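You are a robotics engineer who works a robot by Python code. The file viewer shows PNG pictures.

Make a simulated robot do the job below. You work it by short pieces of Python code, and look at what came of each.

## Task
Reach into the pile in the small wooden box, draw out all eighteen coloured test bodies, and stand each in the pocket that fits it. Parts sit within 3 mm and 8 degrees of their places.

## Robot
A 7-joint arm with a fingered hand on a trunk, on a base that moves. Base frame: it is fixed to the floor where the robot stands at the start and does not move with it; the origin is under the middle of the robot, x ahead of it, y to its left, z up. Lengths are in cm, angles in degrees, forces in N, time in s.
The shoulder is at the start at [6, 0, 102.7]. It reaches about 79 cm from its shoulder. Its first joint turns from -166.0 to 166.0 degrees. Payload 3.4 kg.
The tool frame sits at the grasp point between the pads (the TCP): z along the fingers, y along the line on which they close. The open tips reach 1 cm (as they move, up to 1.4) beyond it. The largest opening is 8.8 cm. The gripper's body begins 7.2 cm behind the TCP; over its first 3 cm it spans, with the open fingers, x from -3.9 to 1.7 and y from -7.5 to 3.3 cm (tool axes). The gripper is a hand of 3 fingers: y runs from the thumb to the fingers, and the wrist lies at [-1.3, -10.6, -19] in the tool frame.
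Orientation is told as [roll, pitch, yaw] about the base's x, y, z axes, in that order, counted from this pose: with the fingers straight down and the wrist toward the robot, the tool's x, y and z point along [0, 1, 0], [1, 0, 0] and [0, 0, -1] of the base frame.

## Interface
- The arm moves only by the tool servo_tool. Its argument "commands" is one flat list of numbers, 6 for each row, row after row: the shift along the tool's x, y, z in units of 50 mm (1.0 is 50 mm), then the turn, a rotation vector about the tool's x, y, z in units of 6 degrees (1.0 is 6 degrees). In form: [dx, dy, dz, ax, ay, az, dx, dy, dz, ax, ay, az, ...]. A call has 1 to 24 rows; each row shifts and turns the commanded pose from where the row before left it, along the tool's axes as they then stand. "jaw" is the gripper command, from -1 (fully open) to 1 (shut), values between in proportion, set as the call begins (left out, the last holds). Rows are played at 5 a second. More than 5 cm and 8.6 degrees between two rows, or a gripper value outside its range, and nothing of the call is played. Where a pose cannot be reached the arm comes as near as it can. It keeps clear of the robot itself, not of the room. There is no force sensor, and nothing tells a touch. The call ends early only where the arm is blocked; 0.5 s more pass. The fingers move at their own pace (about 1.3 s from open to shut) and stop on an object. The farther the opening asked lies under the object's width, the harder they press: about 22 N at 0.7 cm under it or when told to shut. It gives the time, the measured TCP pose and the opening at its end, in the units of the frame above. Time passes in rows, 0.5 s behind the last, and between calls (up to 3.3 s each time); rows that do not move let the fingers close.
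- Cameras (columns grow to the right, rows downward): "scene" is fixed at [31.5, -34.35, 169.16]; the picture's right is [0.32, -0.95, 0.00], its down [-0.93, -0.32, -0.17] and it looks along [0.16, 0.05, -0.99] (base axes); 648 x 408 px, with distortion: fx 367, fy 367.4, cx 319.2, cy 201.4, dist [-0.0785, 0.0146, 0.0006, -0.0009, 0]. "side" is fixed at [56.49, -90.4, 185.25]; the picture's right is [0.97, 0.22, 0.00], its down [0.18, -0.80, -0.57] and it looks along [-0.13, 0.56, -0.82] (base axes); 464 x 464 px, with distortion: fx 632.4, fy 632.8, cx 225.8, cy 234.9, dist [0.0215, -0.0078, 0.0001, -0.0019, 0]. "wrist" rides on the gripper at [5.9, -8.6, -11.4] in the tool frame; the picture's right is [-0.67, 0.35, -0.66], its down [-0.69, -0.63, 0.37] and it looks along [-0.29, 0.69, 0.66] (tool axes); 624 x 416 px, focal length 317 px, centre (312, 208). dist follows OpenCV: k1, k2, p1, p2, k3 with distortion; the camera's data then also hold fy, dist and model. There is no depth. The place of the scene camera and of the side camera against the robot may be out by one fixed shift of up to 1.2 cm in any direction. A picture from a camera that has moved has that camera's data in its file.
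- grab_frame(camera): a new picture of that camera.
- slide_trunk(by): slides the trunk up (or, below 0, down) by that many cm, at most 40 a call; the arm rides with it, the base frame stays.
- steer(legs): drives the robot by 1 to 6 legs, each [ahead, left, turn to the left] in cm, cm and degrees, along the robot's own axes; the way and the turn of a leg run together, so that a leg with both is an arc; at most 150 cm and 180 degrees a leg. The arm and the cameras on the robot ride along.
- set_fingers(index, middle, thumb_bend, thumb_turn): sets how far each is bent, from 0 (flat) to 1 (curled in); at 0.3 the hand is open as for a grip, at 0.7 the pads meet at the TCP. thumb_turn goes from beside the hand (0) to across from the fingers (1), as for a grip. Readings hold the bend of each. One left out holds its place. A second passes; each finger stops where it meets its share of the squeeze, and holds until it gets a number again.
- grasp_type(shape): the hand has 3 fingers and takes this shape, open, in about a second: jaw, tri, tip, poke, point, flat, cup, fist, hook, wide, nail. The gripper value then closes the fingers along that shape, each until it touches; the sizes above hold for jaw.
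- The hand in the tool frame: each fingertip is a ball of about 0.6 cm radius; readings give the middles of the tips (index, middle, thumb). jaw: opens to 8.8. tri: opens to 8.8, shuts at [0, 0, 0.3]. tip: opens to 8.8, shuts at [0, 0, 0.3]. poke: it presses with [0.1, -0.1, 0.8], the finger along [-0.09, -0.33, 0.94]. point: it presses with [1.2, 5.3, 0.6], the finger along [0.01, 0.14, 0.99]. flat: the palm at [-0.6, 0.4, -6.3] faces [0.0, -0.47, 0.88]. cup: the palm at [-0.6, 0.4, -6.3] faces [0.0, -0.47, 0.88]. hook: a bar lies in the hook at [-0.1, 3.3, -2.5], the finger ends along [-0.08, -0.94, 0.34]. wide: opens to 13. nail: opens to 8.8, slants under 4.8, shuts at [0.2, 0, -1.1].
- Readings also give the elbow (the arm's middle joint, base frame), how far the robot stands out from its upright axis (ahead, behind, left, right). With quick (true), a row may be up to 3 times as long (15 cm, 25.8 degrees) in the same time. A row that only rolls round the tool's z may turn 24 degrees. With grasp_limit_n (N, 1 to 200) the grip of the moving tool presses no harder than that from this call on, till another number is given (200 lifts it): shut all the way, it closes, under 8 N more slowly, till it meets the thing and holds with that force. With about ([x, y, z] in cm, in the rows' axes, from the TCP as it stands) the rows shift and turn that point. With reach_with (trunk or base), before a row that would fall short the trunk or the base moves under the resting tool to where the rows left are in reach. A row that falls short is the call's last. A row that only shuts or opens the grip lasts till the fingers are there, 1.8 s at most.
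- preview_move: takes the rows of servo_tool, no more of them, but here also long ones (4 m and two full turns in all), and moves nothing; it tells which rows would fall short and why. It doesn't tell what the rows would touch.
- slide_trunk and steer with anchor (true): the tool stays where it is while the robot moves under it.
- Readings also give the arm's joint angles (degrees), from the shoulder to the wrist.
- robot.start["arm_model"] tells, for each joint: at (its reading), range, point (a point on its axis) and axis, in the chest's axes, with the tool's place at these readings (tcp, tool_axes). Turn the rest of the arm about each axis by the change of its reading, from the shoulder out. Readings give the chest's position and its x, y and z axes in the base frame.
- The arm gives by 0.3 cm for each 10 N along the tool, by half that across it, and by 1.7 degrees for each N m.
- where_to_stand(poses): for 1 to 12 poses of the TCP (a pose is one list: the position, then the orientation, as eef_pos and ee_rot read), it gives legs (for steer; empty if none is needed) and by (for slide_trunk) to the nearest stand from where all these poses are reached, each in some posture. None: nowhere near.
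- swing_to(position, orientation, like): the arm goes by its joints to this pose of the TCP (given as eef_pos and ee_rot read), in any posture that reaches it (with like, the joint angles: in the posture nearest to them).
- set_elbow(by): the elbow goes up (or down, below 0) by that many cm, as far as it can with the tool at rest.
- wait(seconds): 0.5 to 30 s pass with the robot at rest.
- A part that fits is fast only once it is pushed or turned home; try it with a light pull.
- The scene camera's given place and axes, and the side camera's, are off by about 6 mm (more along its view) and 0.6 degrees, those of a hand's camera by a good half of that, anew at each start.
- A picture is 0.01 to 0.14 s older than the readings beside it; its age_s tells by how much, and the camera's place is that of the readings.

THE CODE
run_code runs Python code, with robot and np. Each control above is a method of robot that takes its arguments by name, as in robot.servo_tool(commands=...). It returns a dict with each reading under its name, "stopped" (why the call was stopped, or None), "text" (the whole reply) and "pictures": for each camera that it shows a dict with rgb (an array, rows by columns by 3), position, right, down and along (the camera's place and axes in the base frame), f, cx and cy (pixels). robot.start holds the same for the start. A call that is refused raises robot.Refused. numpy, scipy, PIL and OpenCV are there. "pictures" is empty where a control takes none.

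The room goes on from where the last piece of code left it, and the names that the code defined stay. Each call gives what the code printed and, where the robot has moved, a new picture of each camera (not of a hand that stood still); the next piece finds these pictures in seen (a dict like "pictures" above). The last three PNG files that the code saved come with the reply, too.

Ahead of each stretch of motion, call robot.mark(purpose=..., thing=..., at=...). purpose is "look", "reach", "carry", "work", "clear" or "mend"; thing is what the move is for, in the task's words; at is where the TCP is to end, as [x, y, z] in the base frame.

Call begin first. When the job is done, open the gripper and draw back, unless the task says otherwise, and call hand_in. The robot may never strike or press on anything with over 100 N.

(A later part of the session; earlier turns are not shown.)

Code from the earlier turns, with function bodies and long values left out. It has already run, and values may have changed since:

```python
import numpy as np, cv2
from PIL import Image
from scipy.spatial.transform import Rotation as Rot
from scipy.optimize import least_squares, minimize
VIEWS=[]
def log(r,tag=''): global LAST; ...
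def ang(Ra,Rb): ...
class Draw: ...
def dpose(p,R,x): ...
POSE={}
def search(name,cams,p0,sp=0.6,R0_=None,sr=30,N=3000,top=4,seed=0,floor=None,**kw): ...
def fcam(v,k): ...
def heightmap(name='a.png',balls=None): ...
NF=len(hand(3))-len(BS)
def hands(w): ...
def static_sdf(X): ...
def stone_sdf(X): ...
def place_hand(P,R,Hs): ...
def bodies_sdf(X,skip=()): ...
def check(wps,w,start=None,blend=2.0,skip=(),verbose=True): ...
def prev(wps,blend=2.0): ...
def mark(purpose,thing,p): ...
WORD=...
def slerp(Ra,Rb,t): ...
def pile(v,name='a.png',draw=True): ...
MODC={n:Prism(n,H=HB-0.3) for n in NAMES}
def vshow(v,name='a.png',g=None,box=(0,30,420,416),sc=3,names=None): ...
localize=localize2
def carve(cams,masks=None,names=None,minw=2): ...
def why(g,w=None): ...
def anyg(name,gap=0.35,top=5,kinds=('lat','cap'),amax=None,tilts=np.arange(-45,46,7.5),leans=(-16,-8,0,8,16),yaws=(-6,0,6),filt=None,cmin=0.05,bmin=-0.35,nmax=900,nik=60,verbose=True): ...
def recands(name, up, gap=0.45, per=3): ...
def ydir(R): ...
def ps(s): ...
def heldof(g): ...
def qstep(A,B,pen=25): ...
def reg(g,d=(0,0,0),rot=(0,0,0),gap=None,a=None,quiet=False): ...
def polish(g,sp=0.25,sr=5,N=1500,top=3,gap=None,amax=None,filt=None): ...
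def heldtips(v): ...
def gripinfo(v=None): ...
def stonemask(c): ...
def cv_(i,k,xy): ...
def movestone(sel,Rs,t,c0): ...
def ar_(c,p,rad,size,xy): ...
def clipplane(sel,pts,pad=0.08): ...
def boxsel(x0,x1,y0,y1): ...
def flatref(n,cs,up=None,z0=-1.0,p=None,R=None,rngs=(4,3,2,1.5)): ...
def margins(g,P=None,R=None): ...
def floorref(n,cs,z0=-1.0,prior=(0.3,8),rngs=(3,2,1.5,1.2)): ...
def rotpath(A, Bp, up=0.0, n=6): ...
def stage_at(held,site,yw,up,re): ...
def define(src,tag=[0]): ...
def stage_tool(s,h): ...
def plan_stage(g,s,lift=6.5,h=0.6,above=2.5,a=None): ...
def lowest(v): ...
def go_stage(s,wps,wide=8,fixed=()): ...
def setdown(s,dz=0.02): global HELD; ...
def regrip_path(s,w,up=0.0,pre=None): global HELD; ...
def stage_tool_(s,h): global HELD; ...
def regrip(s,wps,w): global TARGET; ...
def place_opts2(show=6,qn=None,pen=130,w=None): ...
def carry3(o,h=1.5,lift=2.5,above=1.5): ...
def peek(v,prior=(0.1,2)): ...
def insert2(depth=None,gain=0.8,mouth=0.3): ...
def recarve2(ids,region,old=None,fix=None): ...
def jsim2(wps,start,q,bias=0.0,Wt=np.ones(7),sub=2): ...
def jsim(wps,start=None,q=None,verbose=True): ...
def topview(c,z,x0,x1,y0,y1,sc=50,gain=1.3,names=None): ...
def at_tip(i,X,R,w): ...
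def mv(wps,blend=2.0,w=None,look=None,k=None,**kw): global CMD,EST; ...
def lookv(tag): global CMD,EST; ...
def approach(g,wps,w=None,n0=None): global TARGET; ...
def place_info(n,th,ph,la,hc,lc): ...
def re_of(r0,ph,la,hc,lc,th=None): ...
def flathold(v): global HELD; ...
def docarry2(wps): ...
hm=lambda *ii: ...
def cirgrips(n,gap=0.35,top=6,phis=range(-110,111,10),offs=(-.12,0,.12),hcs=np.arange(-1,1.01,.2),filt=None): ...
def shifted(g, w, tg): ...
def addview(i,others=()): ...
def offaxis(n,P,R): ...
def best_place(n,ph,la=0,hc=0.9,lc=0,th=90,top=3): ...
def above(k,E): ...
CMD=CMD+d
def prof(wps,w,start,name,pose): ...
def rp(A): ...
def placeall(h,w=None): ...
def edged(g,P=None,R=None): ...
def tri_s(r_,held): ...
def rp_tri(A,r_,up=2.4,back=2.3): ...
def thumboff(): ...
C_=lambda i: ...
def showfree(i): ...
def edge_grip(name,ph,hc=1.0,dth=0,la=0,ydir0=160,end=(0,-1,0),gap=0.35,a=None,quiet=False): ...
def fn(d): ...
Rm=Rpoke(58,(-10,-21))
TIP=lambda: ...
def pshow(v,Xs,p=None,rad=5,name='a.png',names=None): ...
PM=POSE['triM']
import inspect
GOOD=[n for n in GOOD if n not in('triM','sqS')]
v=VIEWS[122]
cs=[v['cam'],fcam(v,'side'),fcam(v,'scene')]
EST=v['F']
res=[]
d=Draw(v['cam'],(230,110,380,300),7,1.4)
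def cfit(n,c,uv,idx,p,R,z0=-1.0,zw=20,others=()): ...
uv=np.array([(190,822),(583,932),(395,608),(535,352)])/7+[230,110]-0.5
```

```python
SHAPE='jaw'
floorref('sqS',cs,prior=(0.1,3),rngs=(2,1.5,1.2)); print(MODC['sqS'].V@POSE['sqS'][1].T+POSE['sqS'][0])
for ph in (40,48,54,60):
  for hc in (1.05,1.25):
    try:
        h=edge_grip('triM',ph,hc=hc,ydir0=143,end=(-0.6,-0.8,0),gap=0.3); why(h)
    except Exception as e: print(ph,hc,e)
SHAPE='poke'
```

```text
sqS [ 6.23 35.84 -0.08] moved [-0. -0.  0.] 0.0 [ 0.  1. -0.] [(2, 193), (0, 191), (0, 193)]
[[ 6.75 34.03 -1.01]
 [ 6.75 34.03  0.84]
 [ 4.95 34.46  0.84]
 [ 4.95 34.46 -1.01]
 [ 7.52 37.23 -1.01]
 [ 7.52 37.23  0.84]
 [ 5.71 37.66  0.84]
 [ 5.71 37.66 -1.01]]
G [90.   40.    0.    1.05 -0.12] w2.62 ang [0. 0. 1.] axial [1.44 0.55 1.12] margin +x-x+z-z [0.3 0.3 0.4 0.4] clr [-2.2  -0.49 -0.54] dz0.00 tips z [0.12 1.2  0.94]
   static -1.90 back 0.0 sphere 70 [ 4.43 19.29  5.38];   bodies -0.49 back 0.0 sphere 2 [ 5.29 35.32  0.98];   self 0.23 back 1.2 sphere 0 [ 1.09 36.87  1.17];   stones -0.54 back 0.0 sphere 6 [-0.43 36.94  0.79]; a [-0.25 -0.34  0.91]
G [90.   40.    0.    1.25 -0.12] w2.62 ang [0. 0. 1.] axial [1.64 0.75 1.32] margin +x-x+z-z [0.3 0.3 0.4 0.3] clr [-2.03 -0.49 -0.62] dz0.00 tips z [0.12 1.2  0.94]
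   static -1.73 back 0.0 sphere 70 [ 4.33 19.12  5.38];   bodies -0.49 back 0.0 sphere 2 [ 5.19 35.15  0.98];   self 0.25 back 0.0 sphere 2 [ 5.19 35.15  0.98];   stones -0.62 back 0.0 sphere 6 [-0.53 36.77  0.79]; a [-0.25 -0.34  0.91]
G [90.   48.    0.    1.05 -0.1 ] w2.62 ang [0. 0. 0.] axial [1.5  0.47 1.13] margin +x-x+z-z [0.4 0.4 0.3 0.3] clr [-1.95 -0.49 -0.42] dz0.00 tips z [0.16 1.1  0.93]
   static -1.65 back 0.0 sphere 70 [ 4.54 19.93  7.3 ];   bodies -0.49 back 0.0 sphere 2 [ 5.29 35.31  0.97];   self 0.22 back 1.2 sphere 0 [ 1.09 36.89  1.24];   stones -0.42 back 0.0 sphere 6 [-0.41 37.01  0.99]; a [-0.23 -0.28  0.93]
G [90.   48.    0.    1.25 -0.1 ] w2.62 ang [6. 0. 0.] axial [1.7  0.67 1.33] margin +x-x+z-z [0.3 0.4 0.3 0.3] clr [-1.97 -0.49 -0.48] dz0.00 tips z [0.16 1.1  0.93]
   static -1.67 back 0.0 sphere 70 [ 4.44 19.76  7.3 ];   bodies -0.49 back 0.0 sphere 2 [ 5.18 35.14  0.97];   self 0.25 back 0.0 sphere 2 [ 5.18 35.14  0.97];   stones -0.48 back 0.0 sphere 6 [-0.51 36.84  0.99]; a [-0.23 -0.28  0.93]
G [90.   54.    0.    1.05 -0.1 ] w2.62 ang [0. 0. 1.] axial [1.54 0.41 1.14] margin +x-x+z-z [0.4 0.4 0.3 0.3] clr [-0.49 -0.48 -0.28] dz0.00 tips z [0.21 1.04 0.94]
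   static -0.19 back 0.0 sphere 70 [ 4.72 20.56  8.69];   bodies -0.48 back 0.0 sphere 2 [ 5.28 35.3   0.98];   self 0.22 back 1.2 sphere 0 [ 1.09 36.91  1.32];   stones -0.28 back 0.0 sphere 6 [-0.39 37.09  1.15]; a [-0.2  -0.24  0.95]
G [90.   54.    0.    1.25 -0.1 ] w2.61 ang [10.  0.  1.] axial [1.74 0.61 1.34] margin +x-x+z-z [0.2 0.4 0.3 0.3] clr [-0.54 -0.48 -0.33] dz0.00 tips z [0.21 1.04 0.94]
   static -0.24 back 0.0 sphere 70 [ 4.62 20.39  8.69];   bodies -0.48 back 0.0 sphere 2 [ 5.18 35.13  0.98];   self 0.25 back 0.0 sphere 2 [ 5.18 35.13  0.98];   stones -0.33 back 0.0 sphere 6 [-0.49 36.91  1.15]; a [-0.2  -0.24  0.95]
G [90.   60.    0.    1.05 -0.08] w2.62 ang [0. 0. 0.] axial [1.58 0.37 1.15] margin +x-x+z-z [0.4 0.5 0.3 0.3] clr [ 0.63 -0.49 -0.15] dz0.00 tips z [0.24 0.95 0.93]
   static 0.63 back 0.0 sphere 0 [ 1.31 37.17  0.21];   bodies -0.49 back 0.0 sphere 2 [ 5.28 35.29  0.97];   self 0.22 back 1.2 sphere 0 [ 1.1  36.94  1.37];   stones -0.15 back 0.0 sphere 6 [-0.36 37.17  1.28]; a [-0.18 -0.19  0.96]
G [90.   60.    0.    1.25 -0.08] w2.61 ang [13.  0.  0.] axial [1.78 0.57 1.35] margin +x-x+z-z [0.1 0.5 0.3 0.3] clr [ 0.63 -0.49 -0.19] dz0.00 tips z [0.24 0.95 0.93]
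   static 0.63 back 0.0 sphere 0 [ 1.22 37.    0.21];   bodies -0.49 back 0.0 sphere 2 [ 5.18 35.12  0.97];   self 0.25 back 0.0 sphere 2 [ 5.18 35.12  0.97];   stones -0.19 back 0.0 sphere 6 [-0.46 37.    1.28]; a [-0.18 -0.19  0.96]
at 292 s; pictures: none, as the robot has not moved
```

```python
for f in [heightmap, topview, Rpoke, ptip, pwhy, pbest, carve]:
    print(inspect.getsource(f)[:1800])
ims=[C_(i).rgb for i in (117,118,120,121)]
Image.fromarray(cv2.resize(np.vstack([np.hstack(ims[:2]),np.hstack(ims[2:])]),None,fx=1.3,fy=1.3,interpolation=cv2.INTER_CUBIC)).save('b.png')
```

```text
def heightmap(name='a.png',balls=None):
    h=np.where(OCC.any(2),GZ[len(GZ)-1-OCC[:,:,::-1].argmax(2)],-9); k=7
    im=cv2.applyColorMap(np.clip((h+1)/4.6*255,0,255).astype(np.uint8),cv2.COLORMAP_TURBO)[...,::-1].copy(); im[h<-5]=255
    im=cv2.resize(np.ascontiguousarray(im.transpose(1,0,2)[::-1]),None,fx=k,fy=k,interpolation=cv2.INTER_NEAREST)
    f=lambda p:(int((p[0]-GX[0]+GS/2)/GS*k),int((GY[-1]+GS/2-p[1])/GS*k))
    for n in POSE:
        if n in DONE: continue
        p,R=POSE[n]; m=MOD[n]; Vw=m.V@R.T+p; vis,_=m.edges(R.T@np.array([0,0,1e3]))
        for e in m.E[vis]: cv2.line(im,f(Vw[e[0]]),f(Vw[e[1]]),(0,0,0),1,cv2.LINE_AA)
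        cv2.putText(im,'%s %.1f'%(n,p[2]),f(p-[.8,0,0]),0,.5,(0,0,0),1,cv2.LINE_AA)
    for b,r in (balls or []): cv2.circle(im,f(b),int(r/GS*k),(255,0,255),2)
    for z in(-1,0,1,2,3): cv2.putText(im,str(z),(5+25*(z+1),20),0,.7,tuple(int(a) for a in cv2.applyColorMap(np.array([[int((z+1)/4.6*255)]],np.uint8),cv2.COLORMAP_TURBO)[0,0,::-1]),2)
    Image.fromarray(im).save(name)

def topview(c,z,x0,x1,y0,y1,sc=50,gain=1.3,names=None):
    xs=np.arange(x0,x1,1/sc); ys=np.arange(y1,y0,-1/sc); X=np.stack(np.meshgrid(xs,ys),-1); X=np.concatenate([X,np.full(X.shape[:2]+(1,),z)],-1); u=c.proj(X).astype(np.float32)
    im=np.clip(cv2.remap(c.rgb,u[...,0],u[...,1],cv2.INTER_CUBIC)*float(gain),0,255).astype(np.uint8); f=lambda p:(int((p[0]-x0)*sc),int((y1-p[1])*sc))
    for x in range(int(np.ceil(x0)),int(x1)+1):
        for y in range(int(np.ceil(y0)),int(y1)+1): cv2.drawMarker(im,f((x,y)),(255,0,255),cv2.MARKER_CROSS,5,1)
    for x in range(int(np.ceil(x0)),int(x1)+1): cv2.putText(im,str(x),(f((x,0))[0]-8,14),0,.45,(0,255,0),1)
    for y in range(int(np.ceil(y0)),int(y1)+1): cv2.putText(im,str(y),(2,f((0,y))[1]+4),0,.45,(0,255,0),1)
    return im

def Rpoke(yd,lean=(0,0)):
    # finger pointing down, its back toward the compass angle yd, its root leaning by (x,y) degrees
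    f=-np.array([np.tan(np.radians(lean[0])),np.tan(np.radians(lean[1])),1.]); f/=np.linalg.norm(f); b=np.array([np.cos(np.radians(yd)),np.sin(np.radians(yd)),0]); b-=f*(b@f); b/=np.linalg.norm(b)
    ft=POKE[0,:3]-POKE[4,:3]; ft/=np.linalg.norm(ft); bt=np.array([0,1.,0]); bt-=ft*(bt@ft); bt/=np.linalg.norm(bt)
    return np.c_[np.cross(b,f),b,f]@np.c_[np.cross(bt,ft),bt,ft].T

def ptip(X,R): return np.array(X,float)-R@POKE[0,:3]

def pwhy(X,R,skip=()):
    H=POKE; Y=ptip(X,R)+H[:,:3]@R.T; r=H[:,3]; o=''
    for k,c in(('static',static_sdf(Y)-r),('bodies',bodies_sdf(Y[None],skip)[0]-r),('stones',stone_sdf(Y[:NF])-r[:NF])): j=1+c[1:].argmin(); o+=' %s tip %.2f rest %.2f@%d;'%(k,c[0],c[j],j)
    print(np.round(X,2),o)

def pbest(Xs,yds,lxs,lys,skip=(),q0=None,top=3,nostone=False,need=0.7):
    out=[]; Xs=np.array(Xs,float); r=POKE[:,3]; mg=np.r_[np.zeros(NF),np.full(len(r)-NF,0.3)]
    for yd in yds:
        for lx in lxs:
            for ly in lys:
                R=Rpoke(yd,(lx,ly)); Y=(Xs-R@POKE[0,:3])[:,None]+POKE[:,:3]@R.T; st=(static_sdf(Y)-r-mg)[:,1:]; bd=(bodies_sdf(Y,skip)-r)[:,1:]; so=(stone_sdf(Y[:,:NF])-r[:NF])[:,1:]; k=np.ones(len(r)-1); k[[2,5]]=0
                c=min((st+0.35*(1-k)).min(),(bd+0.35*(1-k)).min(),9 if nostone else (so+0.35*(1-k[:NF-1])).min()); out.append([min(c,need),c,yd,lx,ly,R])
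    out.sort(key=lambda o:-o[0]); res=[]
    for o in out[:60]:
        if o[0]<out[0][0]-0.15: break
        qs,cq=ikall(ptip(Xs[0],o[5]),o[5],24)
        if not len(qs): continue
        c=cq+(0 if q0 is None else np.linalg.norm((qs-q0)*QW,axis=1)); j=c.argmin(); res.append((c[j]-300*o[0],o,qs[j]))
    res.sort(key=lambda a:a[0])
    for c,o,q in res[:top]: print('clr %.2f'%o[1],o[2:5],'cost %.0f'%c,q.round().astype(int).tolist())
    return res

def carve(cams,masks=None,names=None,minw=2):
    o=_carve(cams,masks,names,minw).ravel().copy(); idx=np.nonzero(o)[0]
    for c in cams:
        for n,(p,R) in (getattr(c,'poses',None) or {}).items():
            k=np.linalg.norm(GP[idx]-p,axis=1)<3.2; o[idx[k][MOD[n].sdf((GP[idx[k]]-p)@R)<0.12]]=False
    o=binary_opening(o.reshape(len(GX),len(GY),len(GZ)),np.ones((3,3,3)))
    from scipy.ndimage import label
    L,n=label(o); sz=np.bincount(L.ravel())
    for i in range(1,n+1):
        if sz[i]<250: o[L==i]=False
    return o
at 292 s; pictures: b.png
```

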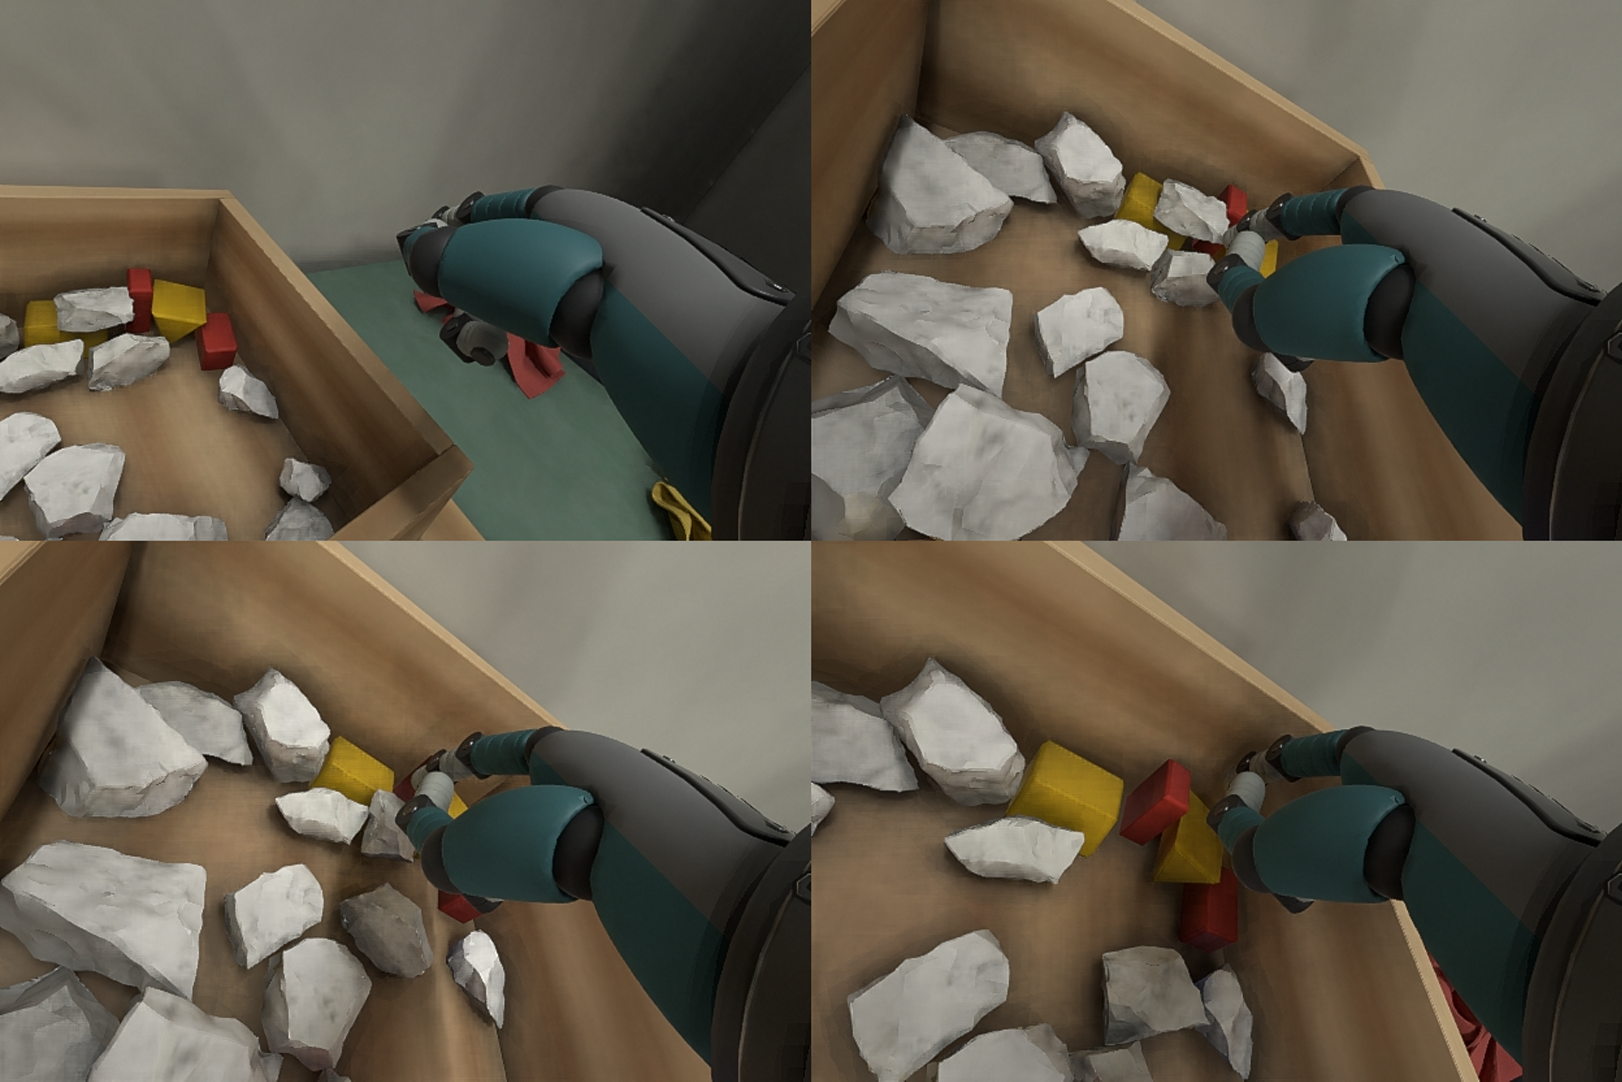

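```python
heightmap('a.png'); SHAPE='jaw'
GA=anyg('triM',kinds=('cap',),top=6); SHAPE='poke'
```

```text
triM cap s0.84 P [ 3.67 37.48  1.21] w3.41 ang [16, 16, 13] 21 clr [0.55 1.12 0.13 0.29] ydir-123 tilt7 lean-16 axis [-0.    0.96 -0.28] [-33, 65, 0, 48, -2, 89, 153]
triM cap s0.52 P [ 3.49 37.6   1.39] w3.41 ang [17, 18, 11] 28 clr [0.64 0.73 0.01 0.26] ydir-119 tilt13 lean-17 axis [-0.1   0.96 -0.28] [-31, 67, 0, 45, 0, 92, 145]
triM cap s-0.02 P [ 4.36 37.16  0.84] w3.28 ang [17, 15, 20] 39 clr [0.1  0.92 0.59 0.06] ydir65 tilt2 lean16 axis [ 0.1  -0.96 -0.28] [-9, 41, 10, 107, 103, 31, -145]
triM cap s-0.04 P [ 3.44 37.59  1.6 ] w3.26 ang [17, 36, 18] 64 clr [0.93 1.14 0.64 0.34] ydir-129 tilt9 lean-15 axis [ 0.1   0.96 -0.28] [-32, 66, -1, 45, 1, 92, 157]
triM cap s-0.09 P [ 4.09 37.26  0.8 ] w3.40 ang [17, 22, 16] 48 clr [0.06 0.75 0.91 0.15] ydir55 tilt6 lean17 axis [-0.1  -0.96 -0.28] [-41, 39, -20, 115, 135, 38, -151]
triM cap s-0.39 P [ 3.68 37.48  1.21] w3.37 ang [17, 31, 17] 66 clr [0.05 0.82 1.29 0.21] ydir53 tilt-2 lean16 axis [-0.1  -0.96 -0.28] [-25, 38, -5, 113, 123, 34, -145]
at 292 s; pictures: a.png
```

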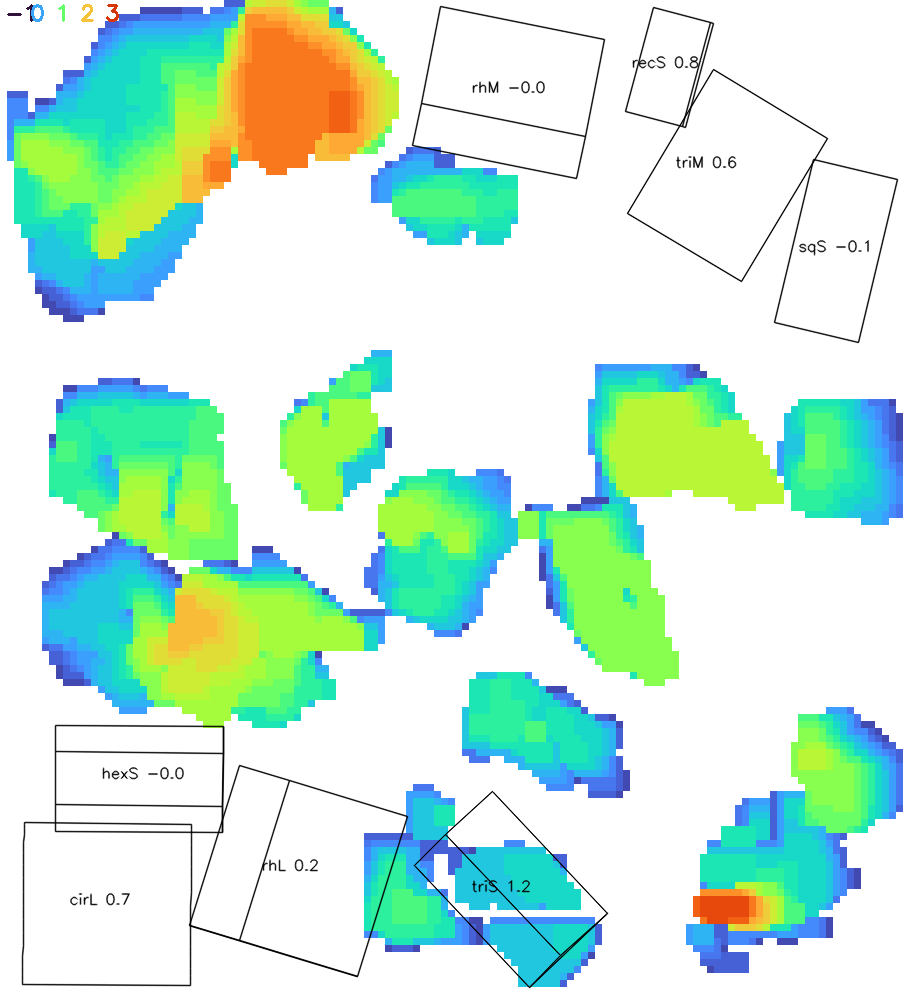

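```python
SHAPE='jaw'; PM2=POSE['triM']
for d,yw in [((-0.3,-1.0),-5),((-0.7,-1.5),-10),((-1.0,-2.0),-10)]:
    POSE['triM']=(PM2[0]+[d[0],d[1],0],Rot.from_euler('z',yw,degrees=True).as_matrix()@PM2[1]); print(d,yw)
    GA=anyg('triM',kinds=('cap',),top=2,filt=lambda P,R:R[:,1,1]>0,leans=(0,5,10,15))
POSE['triM']=PM2; SHAPE='poke'
```

```text
(-0.3, -1.0) -5
triM cap s0.86 P [ 3.27 36.69  1.45] w3.24 ang [6, 6, 6] 6 clr [0.14 0.3  0.79 0.09] ydir60 tilt-7 lean1 axis [ 0.1  -0.99 -0.  ] [-14, 40, 7, 100, 61, 28, -90]
triM cap s0.50 P [ 3.24 36.72  1.43] w3.23 ang [0, 0, 0] 13 clr [0.08 0.07 0.97 0.14] ydir54 tilt0 lean0 axis [ 0. -1.  0.] [-18, 36, 7, 106, 67, 15, -93]
(-0.7, -1.5) -10
triM cap s1.42 P [ 2.66 36.39  1.63] w3.23 ang [0, 0, 0] 22 clr [0.5  0.28 1.01 0.15] ydir49 tilt-0 lean0 axis [ 0. -1.  0.] [-18, 34, 8, 109, 72, 11, -94]
triM cap s1.17 P [ 2.47 36.56  1.63] w3.28 ang [6, 6, 6] 19 clr [0.43 0.28 1.37 0.16] ydir43 tilt-0 lean0 axis [-0.1  -0.99  0.  ] [-20, 33, 7, 111, 79, 6, -94]
(-1.0, -2.0) -10
triM cap s1.38 P [ 2.39 35.86  1.65] w3.23 ang [0, 0, 0] 13 clr [0.5  0.18 0.78 0.16] ydir49 tilt-7 lean0 axis [-0. -1.  0.] [-14, 35, 9, 107, 68, 19, -89]
triM cap s1.30 P [ 2.37 35.91  1.63] w3.25 ang [5, 5, 5] 10 clr [0.45 0.17 0.89 0.21] ydir49 tilt-0 lean-5 axis [ 0.   -1.    0.09] [-20, 34, 6, 106, 42, 14, -62]
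at 292 s; pictures: none, as the robot has not moved
```

```python
Xs=[(5.36,38.85,1.3),(5.0,38.1,1.0),(4.6,37.3,0.95)]
for X in Xs: pwhy(X,Rm,skip=('triM',))
print(ang(Rm,EST[1]),CMD-EST[0]); print(WORD['triM'])
```

```text
[ 5.36 38.85  1.3 ]  static tip 1.61 rest 0.93@18; bodies tip 0.63 rest 1.40@3; stones tip 5.42 rest 1.51@11;
[ 5.  38.1  1. ]  static tip 1.42 rest 1.29@18; bodies tip 0.24 rest 1.07@3; stones tip 4.58 rest 0.90@14;
[ 4.6  37.3   0.95]  static tip 1.37 rest 1.69@18; bodies tip 0.43 rest 1.13@3; stones tip 3.71 rest 0.63@14;
0.18215278418215844 [-0.04 -0.1   0.07]
medium yellow triangular test body
at 292 s; pictures: none, as the robot has not moved
```

```python
mark('work',WORD['triM'],ptip(Xs[-1],Rm))
v=mv([(ptip(X,Rm),Rm,0.6) for X in Xs],blend=0.4,look='push triM'); print(TIP())
d=Draw(v['cam'],(0,0,624,416),2.5,1.3); d.save('b.png'); pile(v,'c.png',draw=False)
```

```text
rows 4 t 293.7 at [ 2.9  32.32 -0.  ] err [ 0.09  0.02 -0.11] deg 0.33 w 0.0 q [-1, 38, 14, 113, -85, -25, 45]
loc n=25/38 F [ 2.77 32.38  0.08] vs reading [-0.06  0.08 -0.04] sd [0.14 0.14 0.03]
view 123 true-est [-0.04  0.07 -0.03] true-CMD [ 0.    0.17 -0.1 ]
[ 4.64 37.42  0.98]
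at 294 s; pictures: scene, wrist, side, b.png, c.png
```

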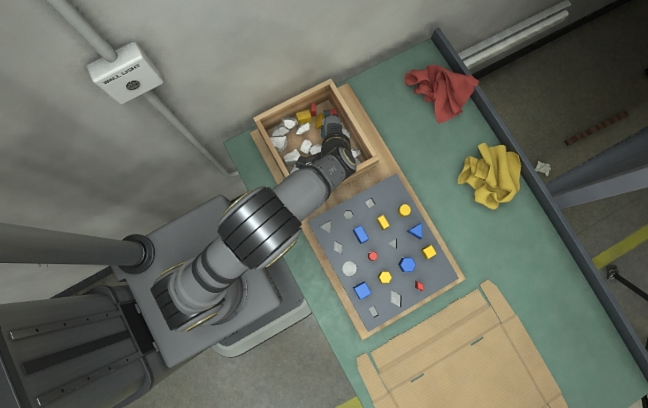

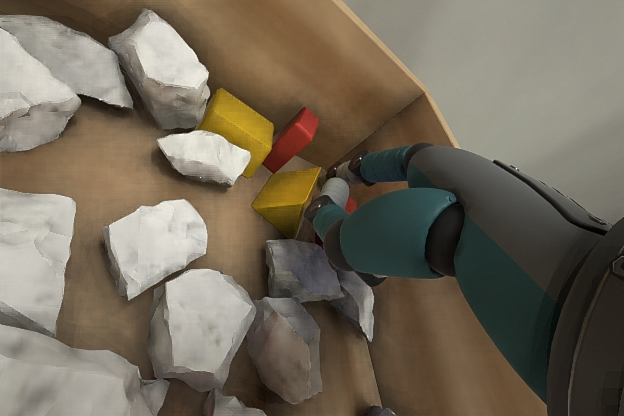

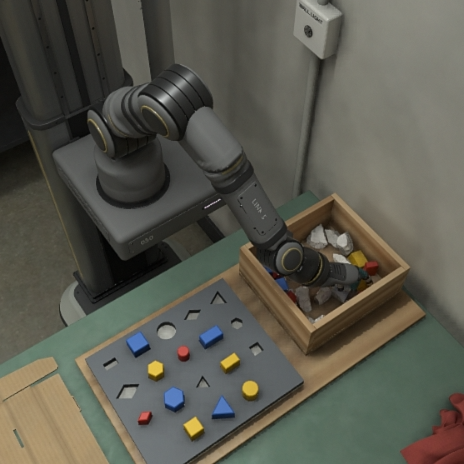

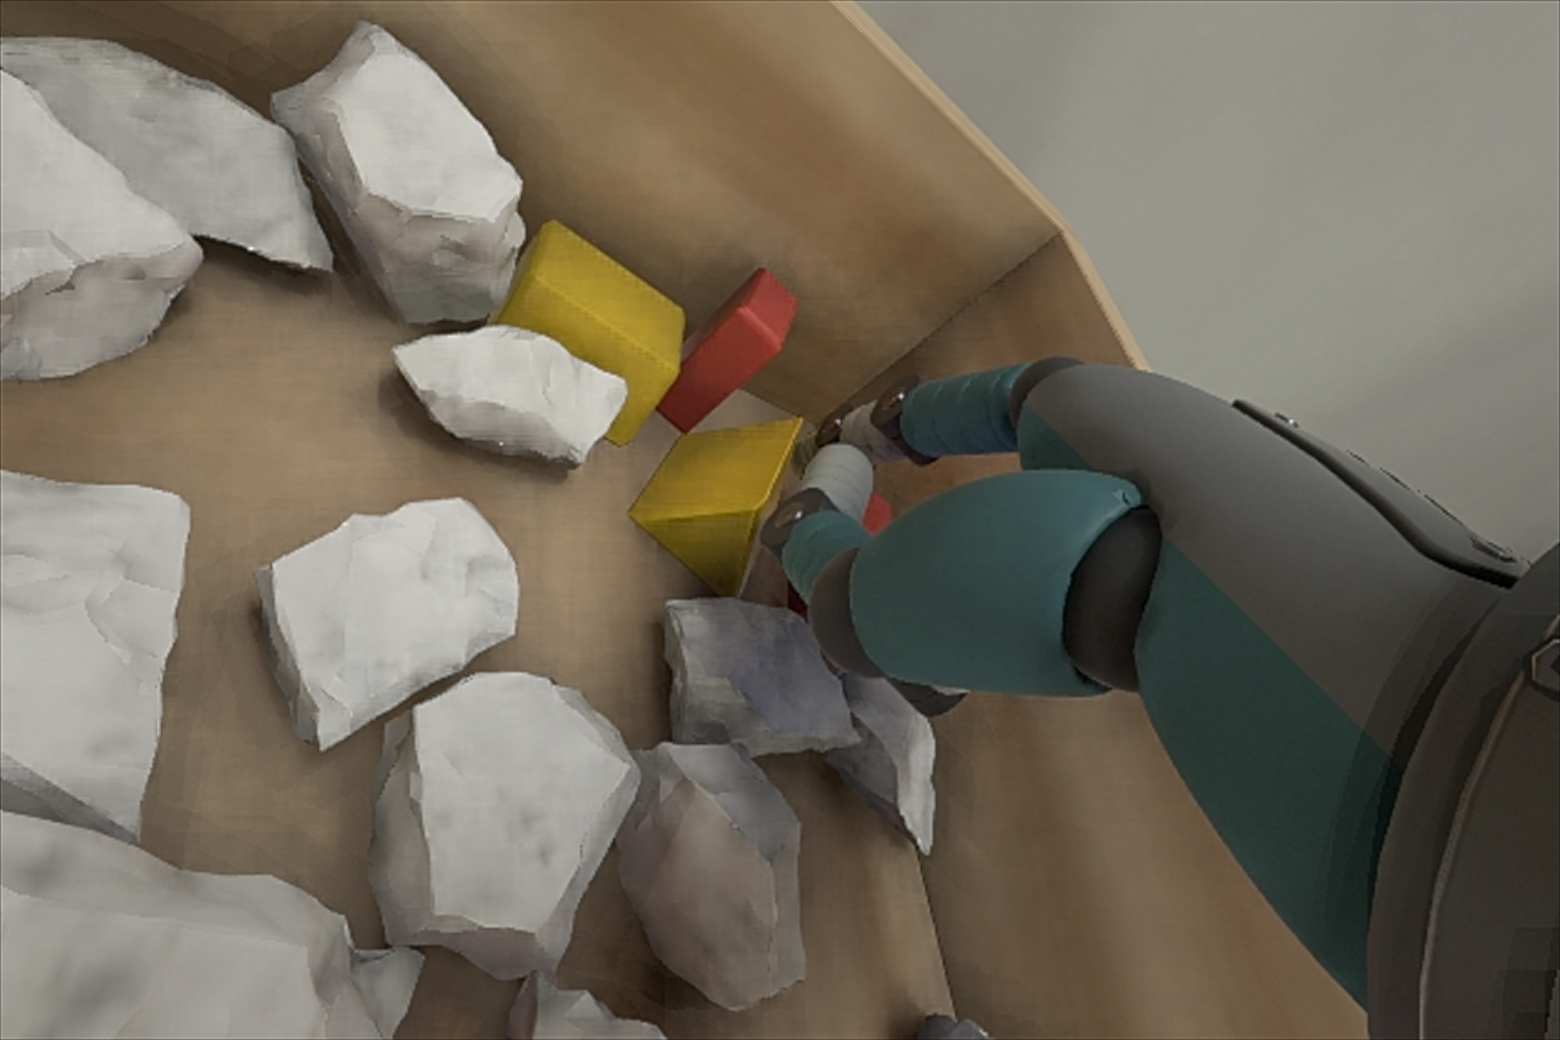

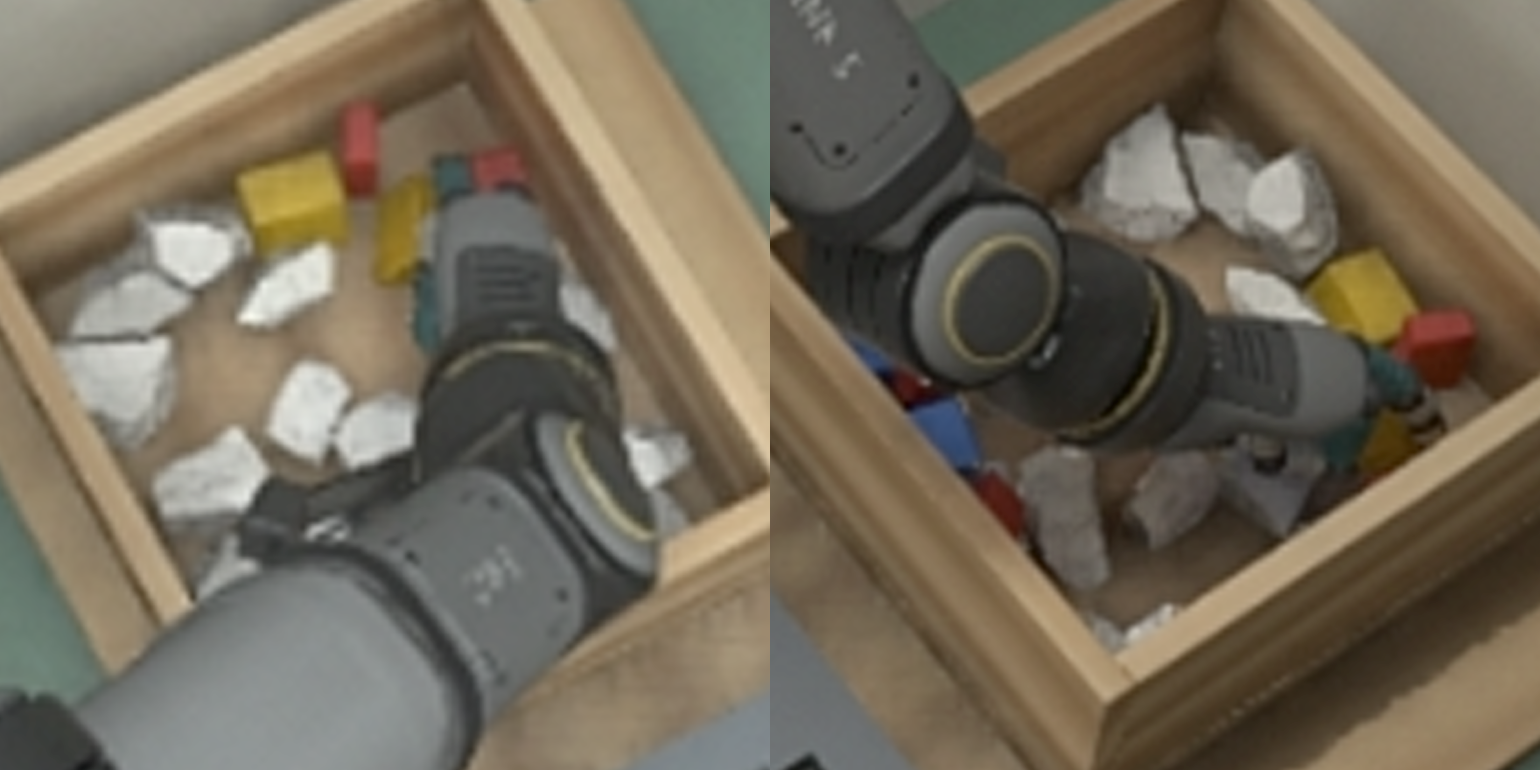

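```python
cs=[v['cam'],fcam(v,'side'),fcam(v,'scene')]
uv=np.array([(629,513),(736,599),(757,510),(680,435),(803,416)])/2.5-0.5
POSE['triM']=cfit('triM',v['cam'],uv,[0,1,2,3,5],PM2[0]+[-0.5,-1.3,-0.7],Rot.from_rotvec(PM2[1][:,2]*-0.6).as_matrix()@PM2[1])
flatref('triM',cs)
floorref('recS',cs+[C_(122)],prior=(0.2,8),rngs=(3,2,1.5,1.2))
print(MODC['triM'].V@POSE['triM'][1].T+POSE['triM'][0])
vshow(v,'a.png',names=['triM','sqS','recS','rhM'],box=(130,60,400,290),sc=5)
SHAPE='jaw'; GA=anyg('triM',kinds=('cap',),top=4,filt=lambda P,R:R[:,1,1]>0,leans=(-5,0,5,10,15)); SHAPE='poke'
```

```text
[ 2.72 36.39 -0.07] [-0.5  -0.87 -0.06] [-1.5  1.  -0.7  3.3  2.1 -2.1  0.7 -2.3  0.4 -0.7 -1.6]
[[ 0.59 35.78 -1.08]
 [ 3.27 34.24 -1.06]
 [ 1.83 34.87  1.61]
 [ 2.22 38.63 -0.87]
 [ 4.91 37.08 -0.85]
 [ 3.47 37.71  1.82]]
triM [ 2.72 36.35 -0.11] moved [ 0.01 -0.04 -0.03] axis [-0.52 -0.85  0.  ] [(161, 250), (5, 170), (81, 241)]
recS [ 2.62 39.77  0.8 ] moved [-0.04 -0.   -0.  ] 2.3 [ 0.01 -0.    1.  ] [(33, 189), (74, 193), (45, 193), (142, 189)]
[[ 0.54 35.75 -0.99]
 [ 3.19 34.14 -1.  ]
 [ 1.87 34.94  1.69]
 [ 2.25 38.56 -1.  ]
 [ 4.9  36.95 -1.01]
 [ 3.58 37.75  1.68]]
triM cap s0.97 P [ 2.65 36.43  0.28] w3.28 ang [6, 3, 6] 19 clr [0.39 0.13 0.34 0.16] ydir53 tilt0 lean-0 axis [-0.1  -0.99 -0.  ] [-4, 39, 24, 108, 48, 6, -80]
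triM cap s0.95 P [ 2.67 36.38  0.49] w3.25 ang [5, 4, 5] 15 clr [ 0.38 -0.04  0.18  0.17] ydir58 tilt-7 lean5 axis [ 0.   -1.   -0.09] [1, 42, 24, 105, 65, 19, -102]
triM cap s0.92 P [ 2.67 36.38  0.49] w3.28 ang [8, 13, 8] 29 clr [0.42 0.16 0.36 0.16] ydir52 tilt-8 lean4 axis [-0.1  -0.99 -0.09] [1, 41, 24, 107, 72, 14, -102]
triM cap s0.83 P [ 2.47 36.54  0.7 ] w3.28 ang [6, 6, 6] 17 clr [ 0.47 -0.03  0.64  0.2 ] ydir53 tilt-7 lean-1 axis [-0.1  -0.99  0.  ] [-15, 38, 8, 104, 64, 21, -87]
at 294 s; pictures: a.png
```

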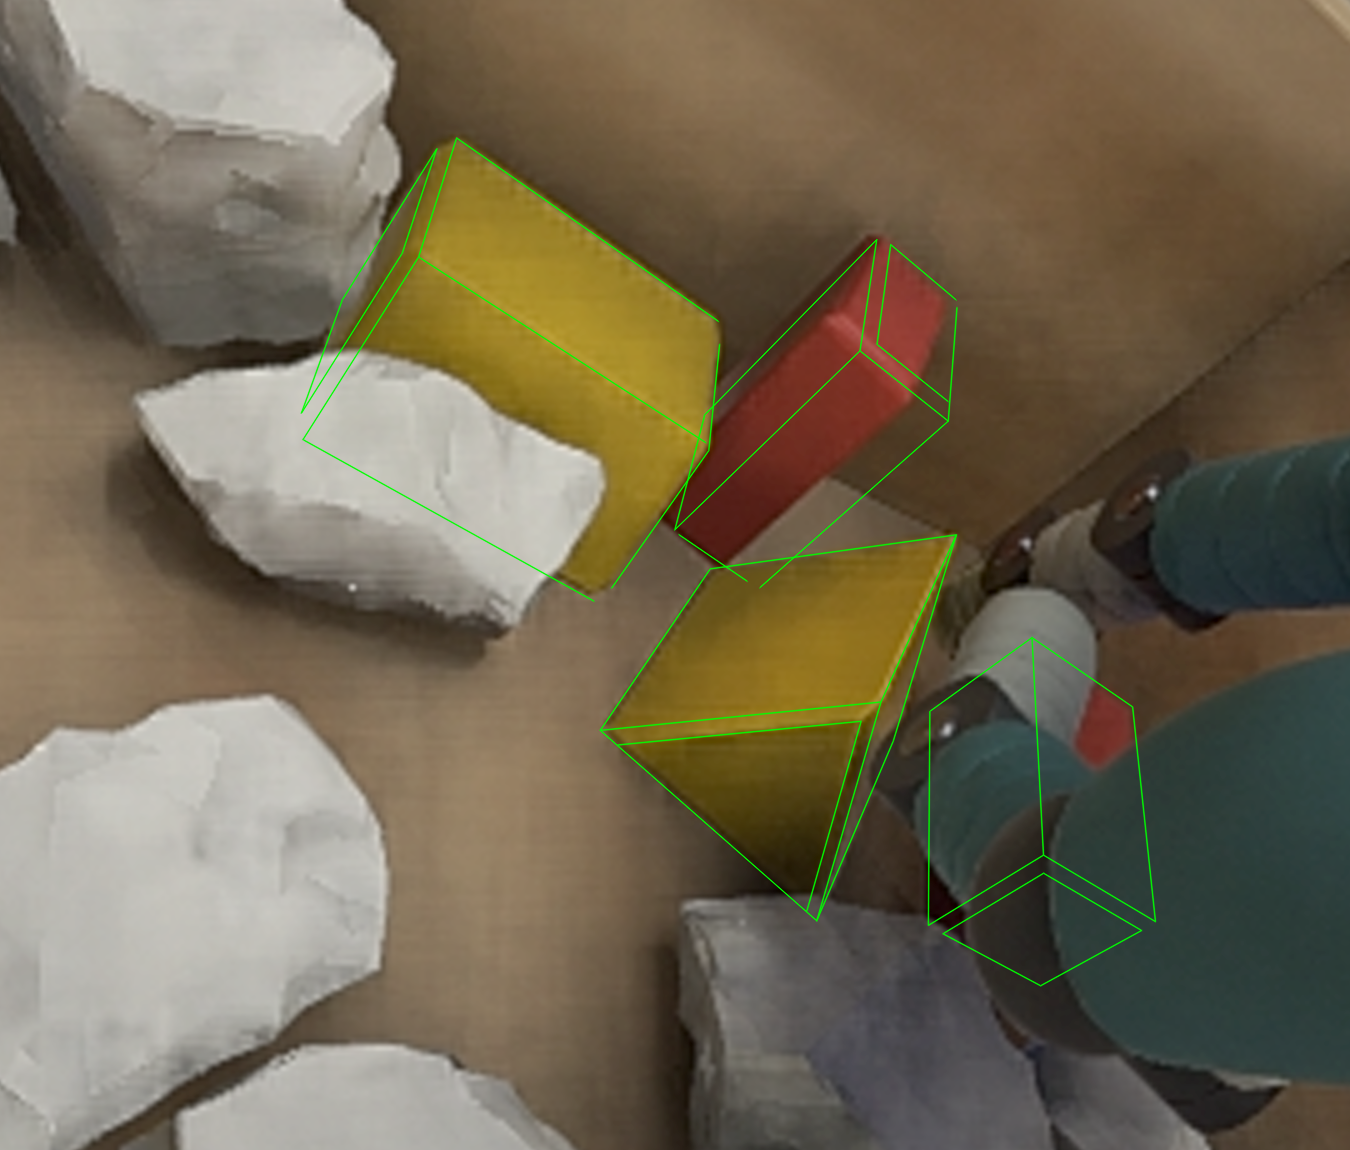

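```python
p,R=POSE['recS']; POSE['recS']=(p+[-0.1,0.15,0],Rot.from_euler('z',-14,degrees=True).as_matrix()@R)
floorref('recS',cs,prior=(0.4,15),rngs=(5,4,3,2,1.5,1.2)); print(MODC['recS'].V@POSE['recS'][1].T+POSE['recS'][0])
vshow(v,'a.png',names=['triM','sqS','recS','rhM'],box=(180,80,380,260),sc=5); pile(v,'c.png')
SHAPE='jaw'; GA=anyg('triM',kinds=('cap',),top=3,filt=lambda P,R:R[:,1,1]>0,leans=(-5,0,5,10,15)); GO=gopt(GA[0]); SHAPE='poke'
```

```text
recS [ 2.3  39.84  0.79] moved [-0.22 -0.08 -0.01] 4.0 [0. 0. 1.] [(112, 189), (114, 193), (75, 193)]
[[ 2.33 38.52  2.43]
 [ 3.39 40.58  2.43]
 [ 2.27 41.16  2.43]
 [ 1.21 39.1   2.43]
 [ 2.34 38.52 -0.86]
 [ 3.4  40.58 -0.86]
 [ 2.27 41.15 -0.86]
 [ 1.21 39.1  -0.86]]
triM cap s1.45 P [ 2.67 36.38  0.49] w3.25 ang [5, 4, 5] 15 clr [0.38 0.36 0.18 0.17] ydir58 tilt-7 lean5 axis [ 0.   -1.   -0.09] [1, 42, 24, 105, 65, 19, -102]
triM cap s1.38 P [ 2.68 36.4   0.5 ] w3.23 ang [0, 0, 0] 6 clr [0.44 0.33 0.23 0.14] ydir59 tilt-7 lean-0 axis [ 0. -1.  0.] [-14, 40, 7, 101, 62, 26, -91]
triM cap s1.35 P [ 2.46 36.52  0.49] w3.30 ang [8, 8, 8] 14 clr [0.41 0.3  0.54 0.2 ] ydir52 tilt-8 lean4 axis [-0.1  -0.99 -0.09] [1, 41, 24, 107, 73, 14, -103]
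(0.35, 0.35) triM cap s1.42 P [ 2.64 36.4   0.51] w3.25 ang [5, 5, 5] 25 clr [0.42 0.33 0.21 0.18] ydir58 tilt-8 lean4 axis [-0.   -1.   -0.08] [1, 42, 24, 104, 63, 20, -99]
(0.35, 0.35) triM cap s1.41 P [ 2.57 36.45  0.42] w3.25 ang [4, 4, 4] 19 clr [0.42 0.33 0.31 0.2 ] ydir56 tilt-7 lean2 axis [-0.04 -1.   -0.05] [0, 41, 23, 105, 58, 17, -92]
(0.35, 0.35) triM cap s1.39 P [ 2.64 36.42  0.35] w3.23 ang [1, 1, 1] 12 clr [0.41 0.24 0.2  0.15] ydir59 tilt-6 lean1 axis [ 0.01 -1.   -0.02] [-1, 42, 23, 103, 51, 18, -88]
at 294 s; pictures: a.png, c.png
```

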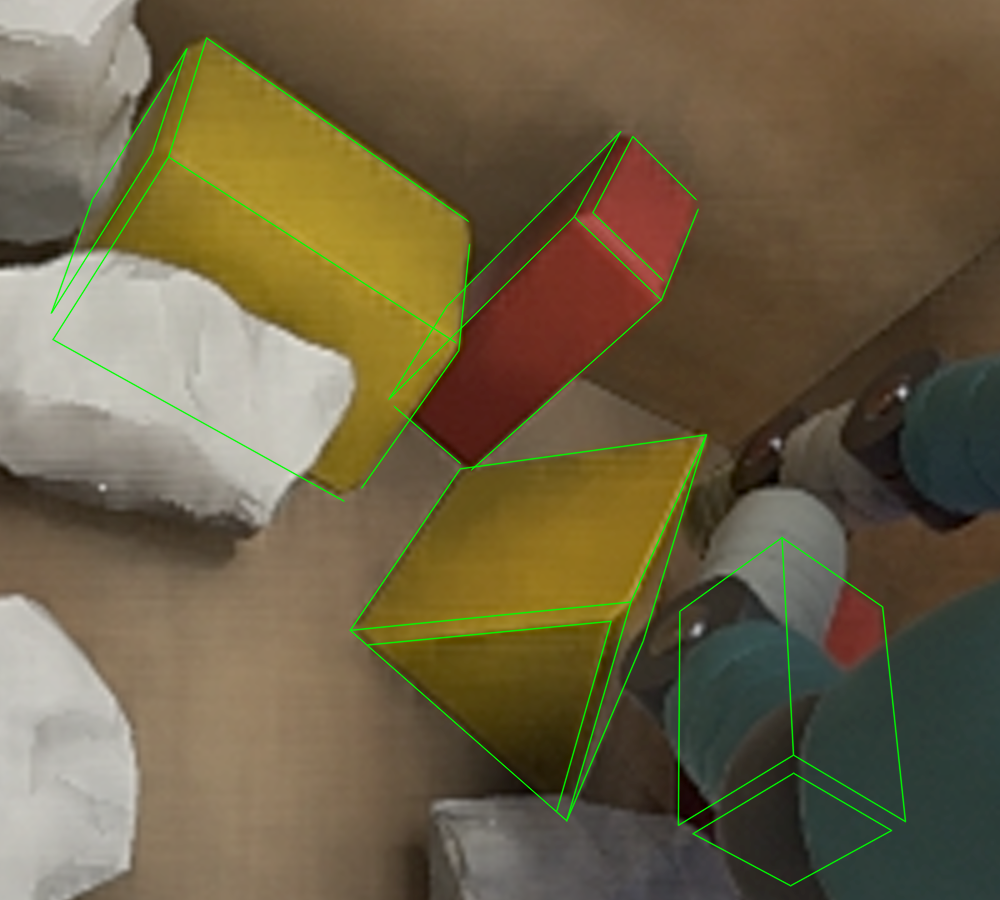

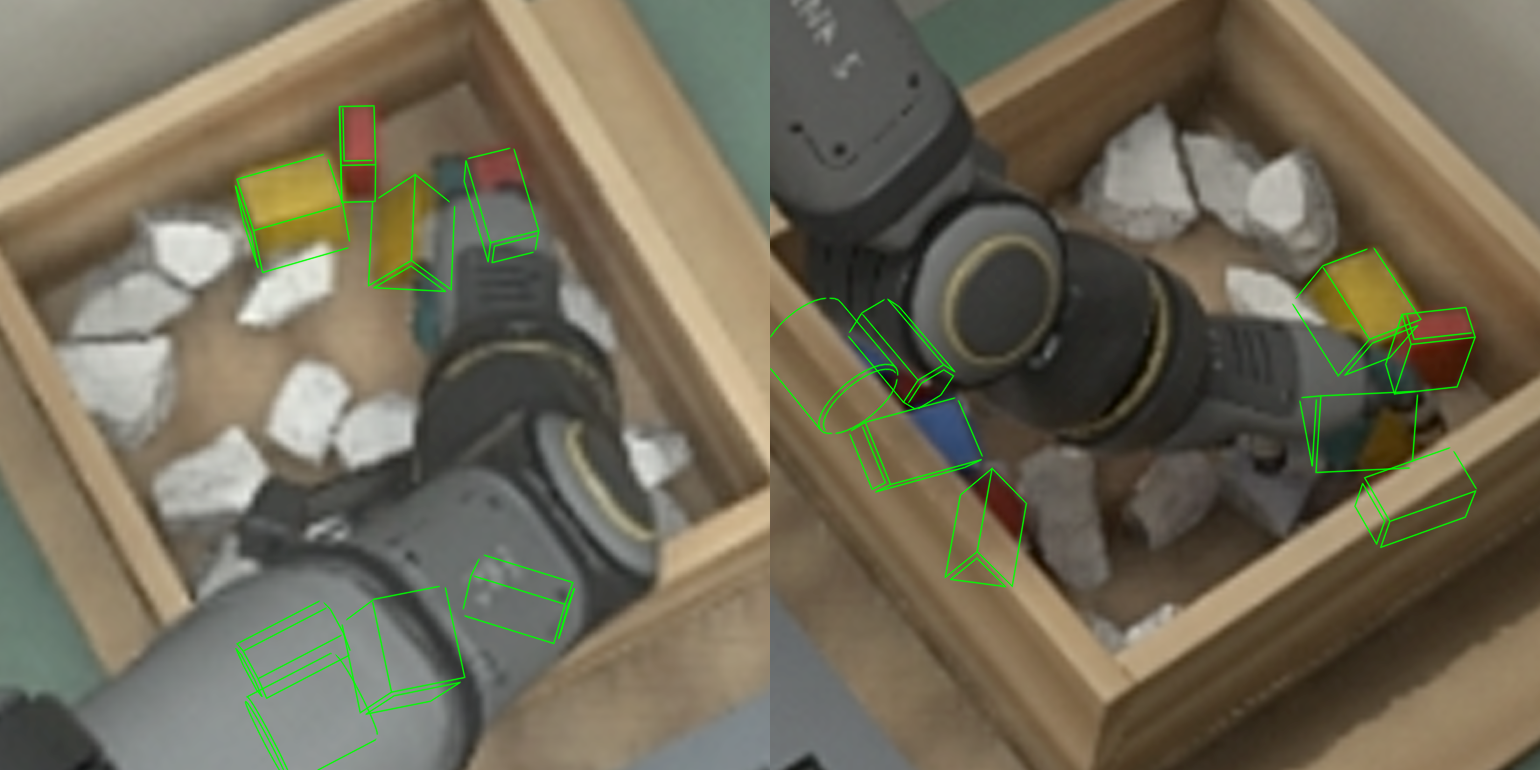

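```python
g=GO[1]; P0,R0=EST
Pc=np.array([2.2,34.3,4.6]); wps=[(P0+[0.08,0.12,0.9],R0,1.0),(P0+[0,0.4,2.6],slerp(R0,g['R'],0.3),2.0),(Pc,g['R'],2.5)]
SHAPE='poke'; check(wps,0); jsim(wps); prev(wps)
SHAPE='jaw'
for w_ in (8.8,6,4):
    Hs=hands([w_]); X=place_hand(Pc[None],g['R'][None],Hs)[0]; r=Hs[0,:,3]; print(w_,(static_sdf(X)-r).min(),(bodies_sdf(X[None],())[0]-r).min(),(stone_sdf(X[:NF])-r[:NF]).min())
SHAPE='poke'; print(g['a'],g['P']+4*g['a'])
```

```text
{'static': '1.31@19/20 s0', 'bodies': '-0.00@0/20 s0', 'stones': '0.69@0/20 s14'}
jsim step 21 travel [14, 7, 11, 6, 28, 5, 40] end [-15, 31, 3, 108, -112, -29, 86] margin 33 |q6|min 25 arm clr 2.0 elbow [-23.  15.  44.]
every row is in reach
8.8 0.4623220762115843 2.135898203994596 2.4324018674828247
6 0.7917254660871125 2.0019899988560694 2.458335920674599
4 1.044455926945566 2.231169128516014 2.2430240820965954
[ 0.04 -0.05  1.  ] [ 2.74 36.24  4.41]
at 294 s; pictures: scene, wrist, side
```

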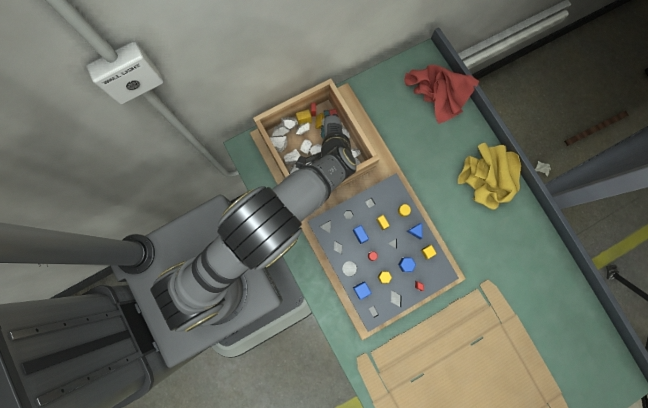

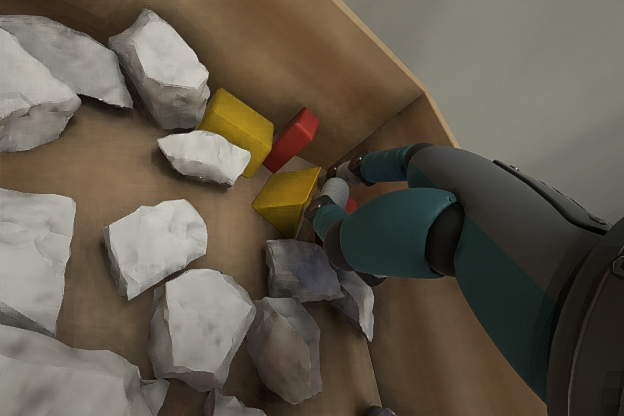

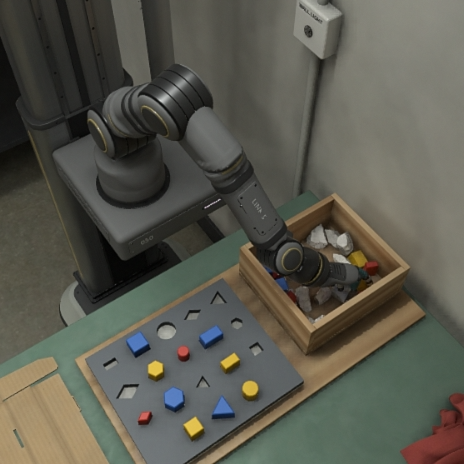

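```python
Pc=np.array([1.9,33.9,4.4]); wps[-1]=(Pc,g['R'],2.5)
mark('clear',WORD['triM'],Pc); r=mv(wps,blend=1.0)
r=log(robot.grasp_type(shape='jaw')); SHAPE='jaw'; print(r['stopped'],r['width'])
W=g['w']+2*g['gap']; TARGET='triM'; mark('reach',WORD['triM'],g['P']); GOOD=GOOD+['triM']
wps=[(Pc+[0.3,0.9,-0.1],g['R'],1.0),(g['P']+g['a']*3.4,g['R'],1.0)]; check(wps,W)
v=mv(wps,blend=0.5,w=W,look='pre triM',k=1.0)
flatref('triM',[v['cam'],C_(123),fcam(v,'side'),fcam(v,'scene')]); vshow(v,'a.png',g=g,names=['triM','sqS','recS','rhM'])
```

```text
rows 4 t 295.2 at [ 1.93 33.89  4.21] err [ 0.03 -0.01 -0.19] deg 58.14 w 0.0 q [-11, 31, 7, 109, -113, -28, 85]
None 8.06
{'static': '0.53@54/55 s12', 'bodies': '1.01@54/55 s0', 'stones': '1.05@0/55 s2'}
rows 10 t 298.8 at [ 4.08 34.56  3.7 ] err [ 1.36 -1.71 -0.11] deg 0.78 w 3.86 q [-85, 64, -72, 101, -112, -39, 173]
loc n=8/15 F [ 3.98 34.58  3.67] vs reading [-0.04  0.05 -0.01] sd [0.14 0.07 0.09]
view 124 true-est [-0.1   0.02 -0.03] true-CMD [ 1.29 -1.63 -0.38]
triM [ 2.73 36.35 -0.11] moved [ 0.  0. -0.] axis [-0.52 -0.85  0.  ] [(1, 244), (160, 250), (10, 170), (5, 241)]
at 299 s; pictures: scene, wrist, side, a.png
```

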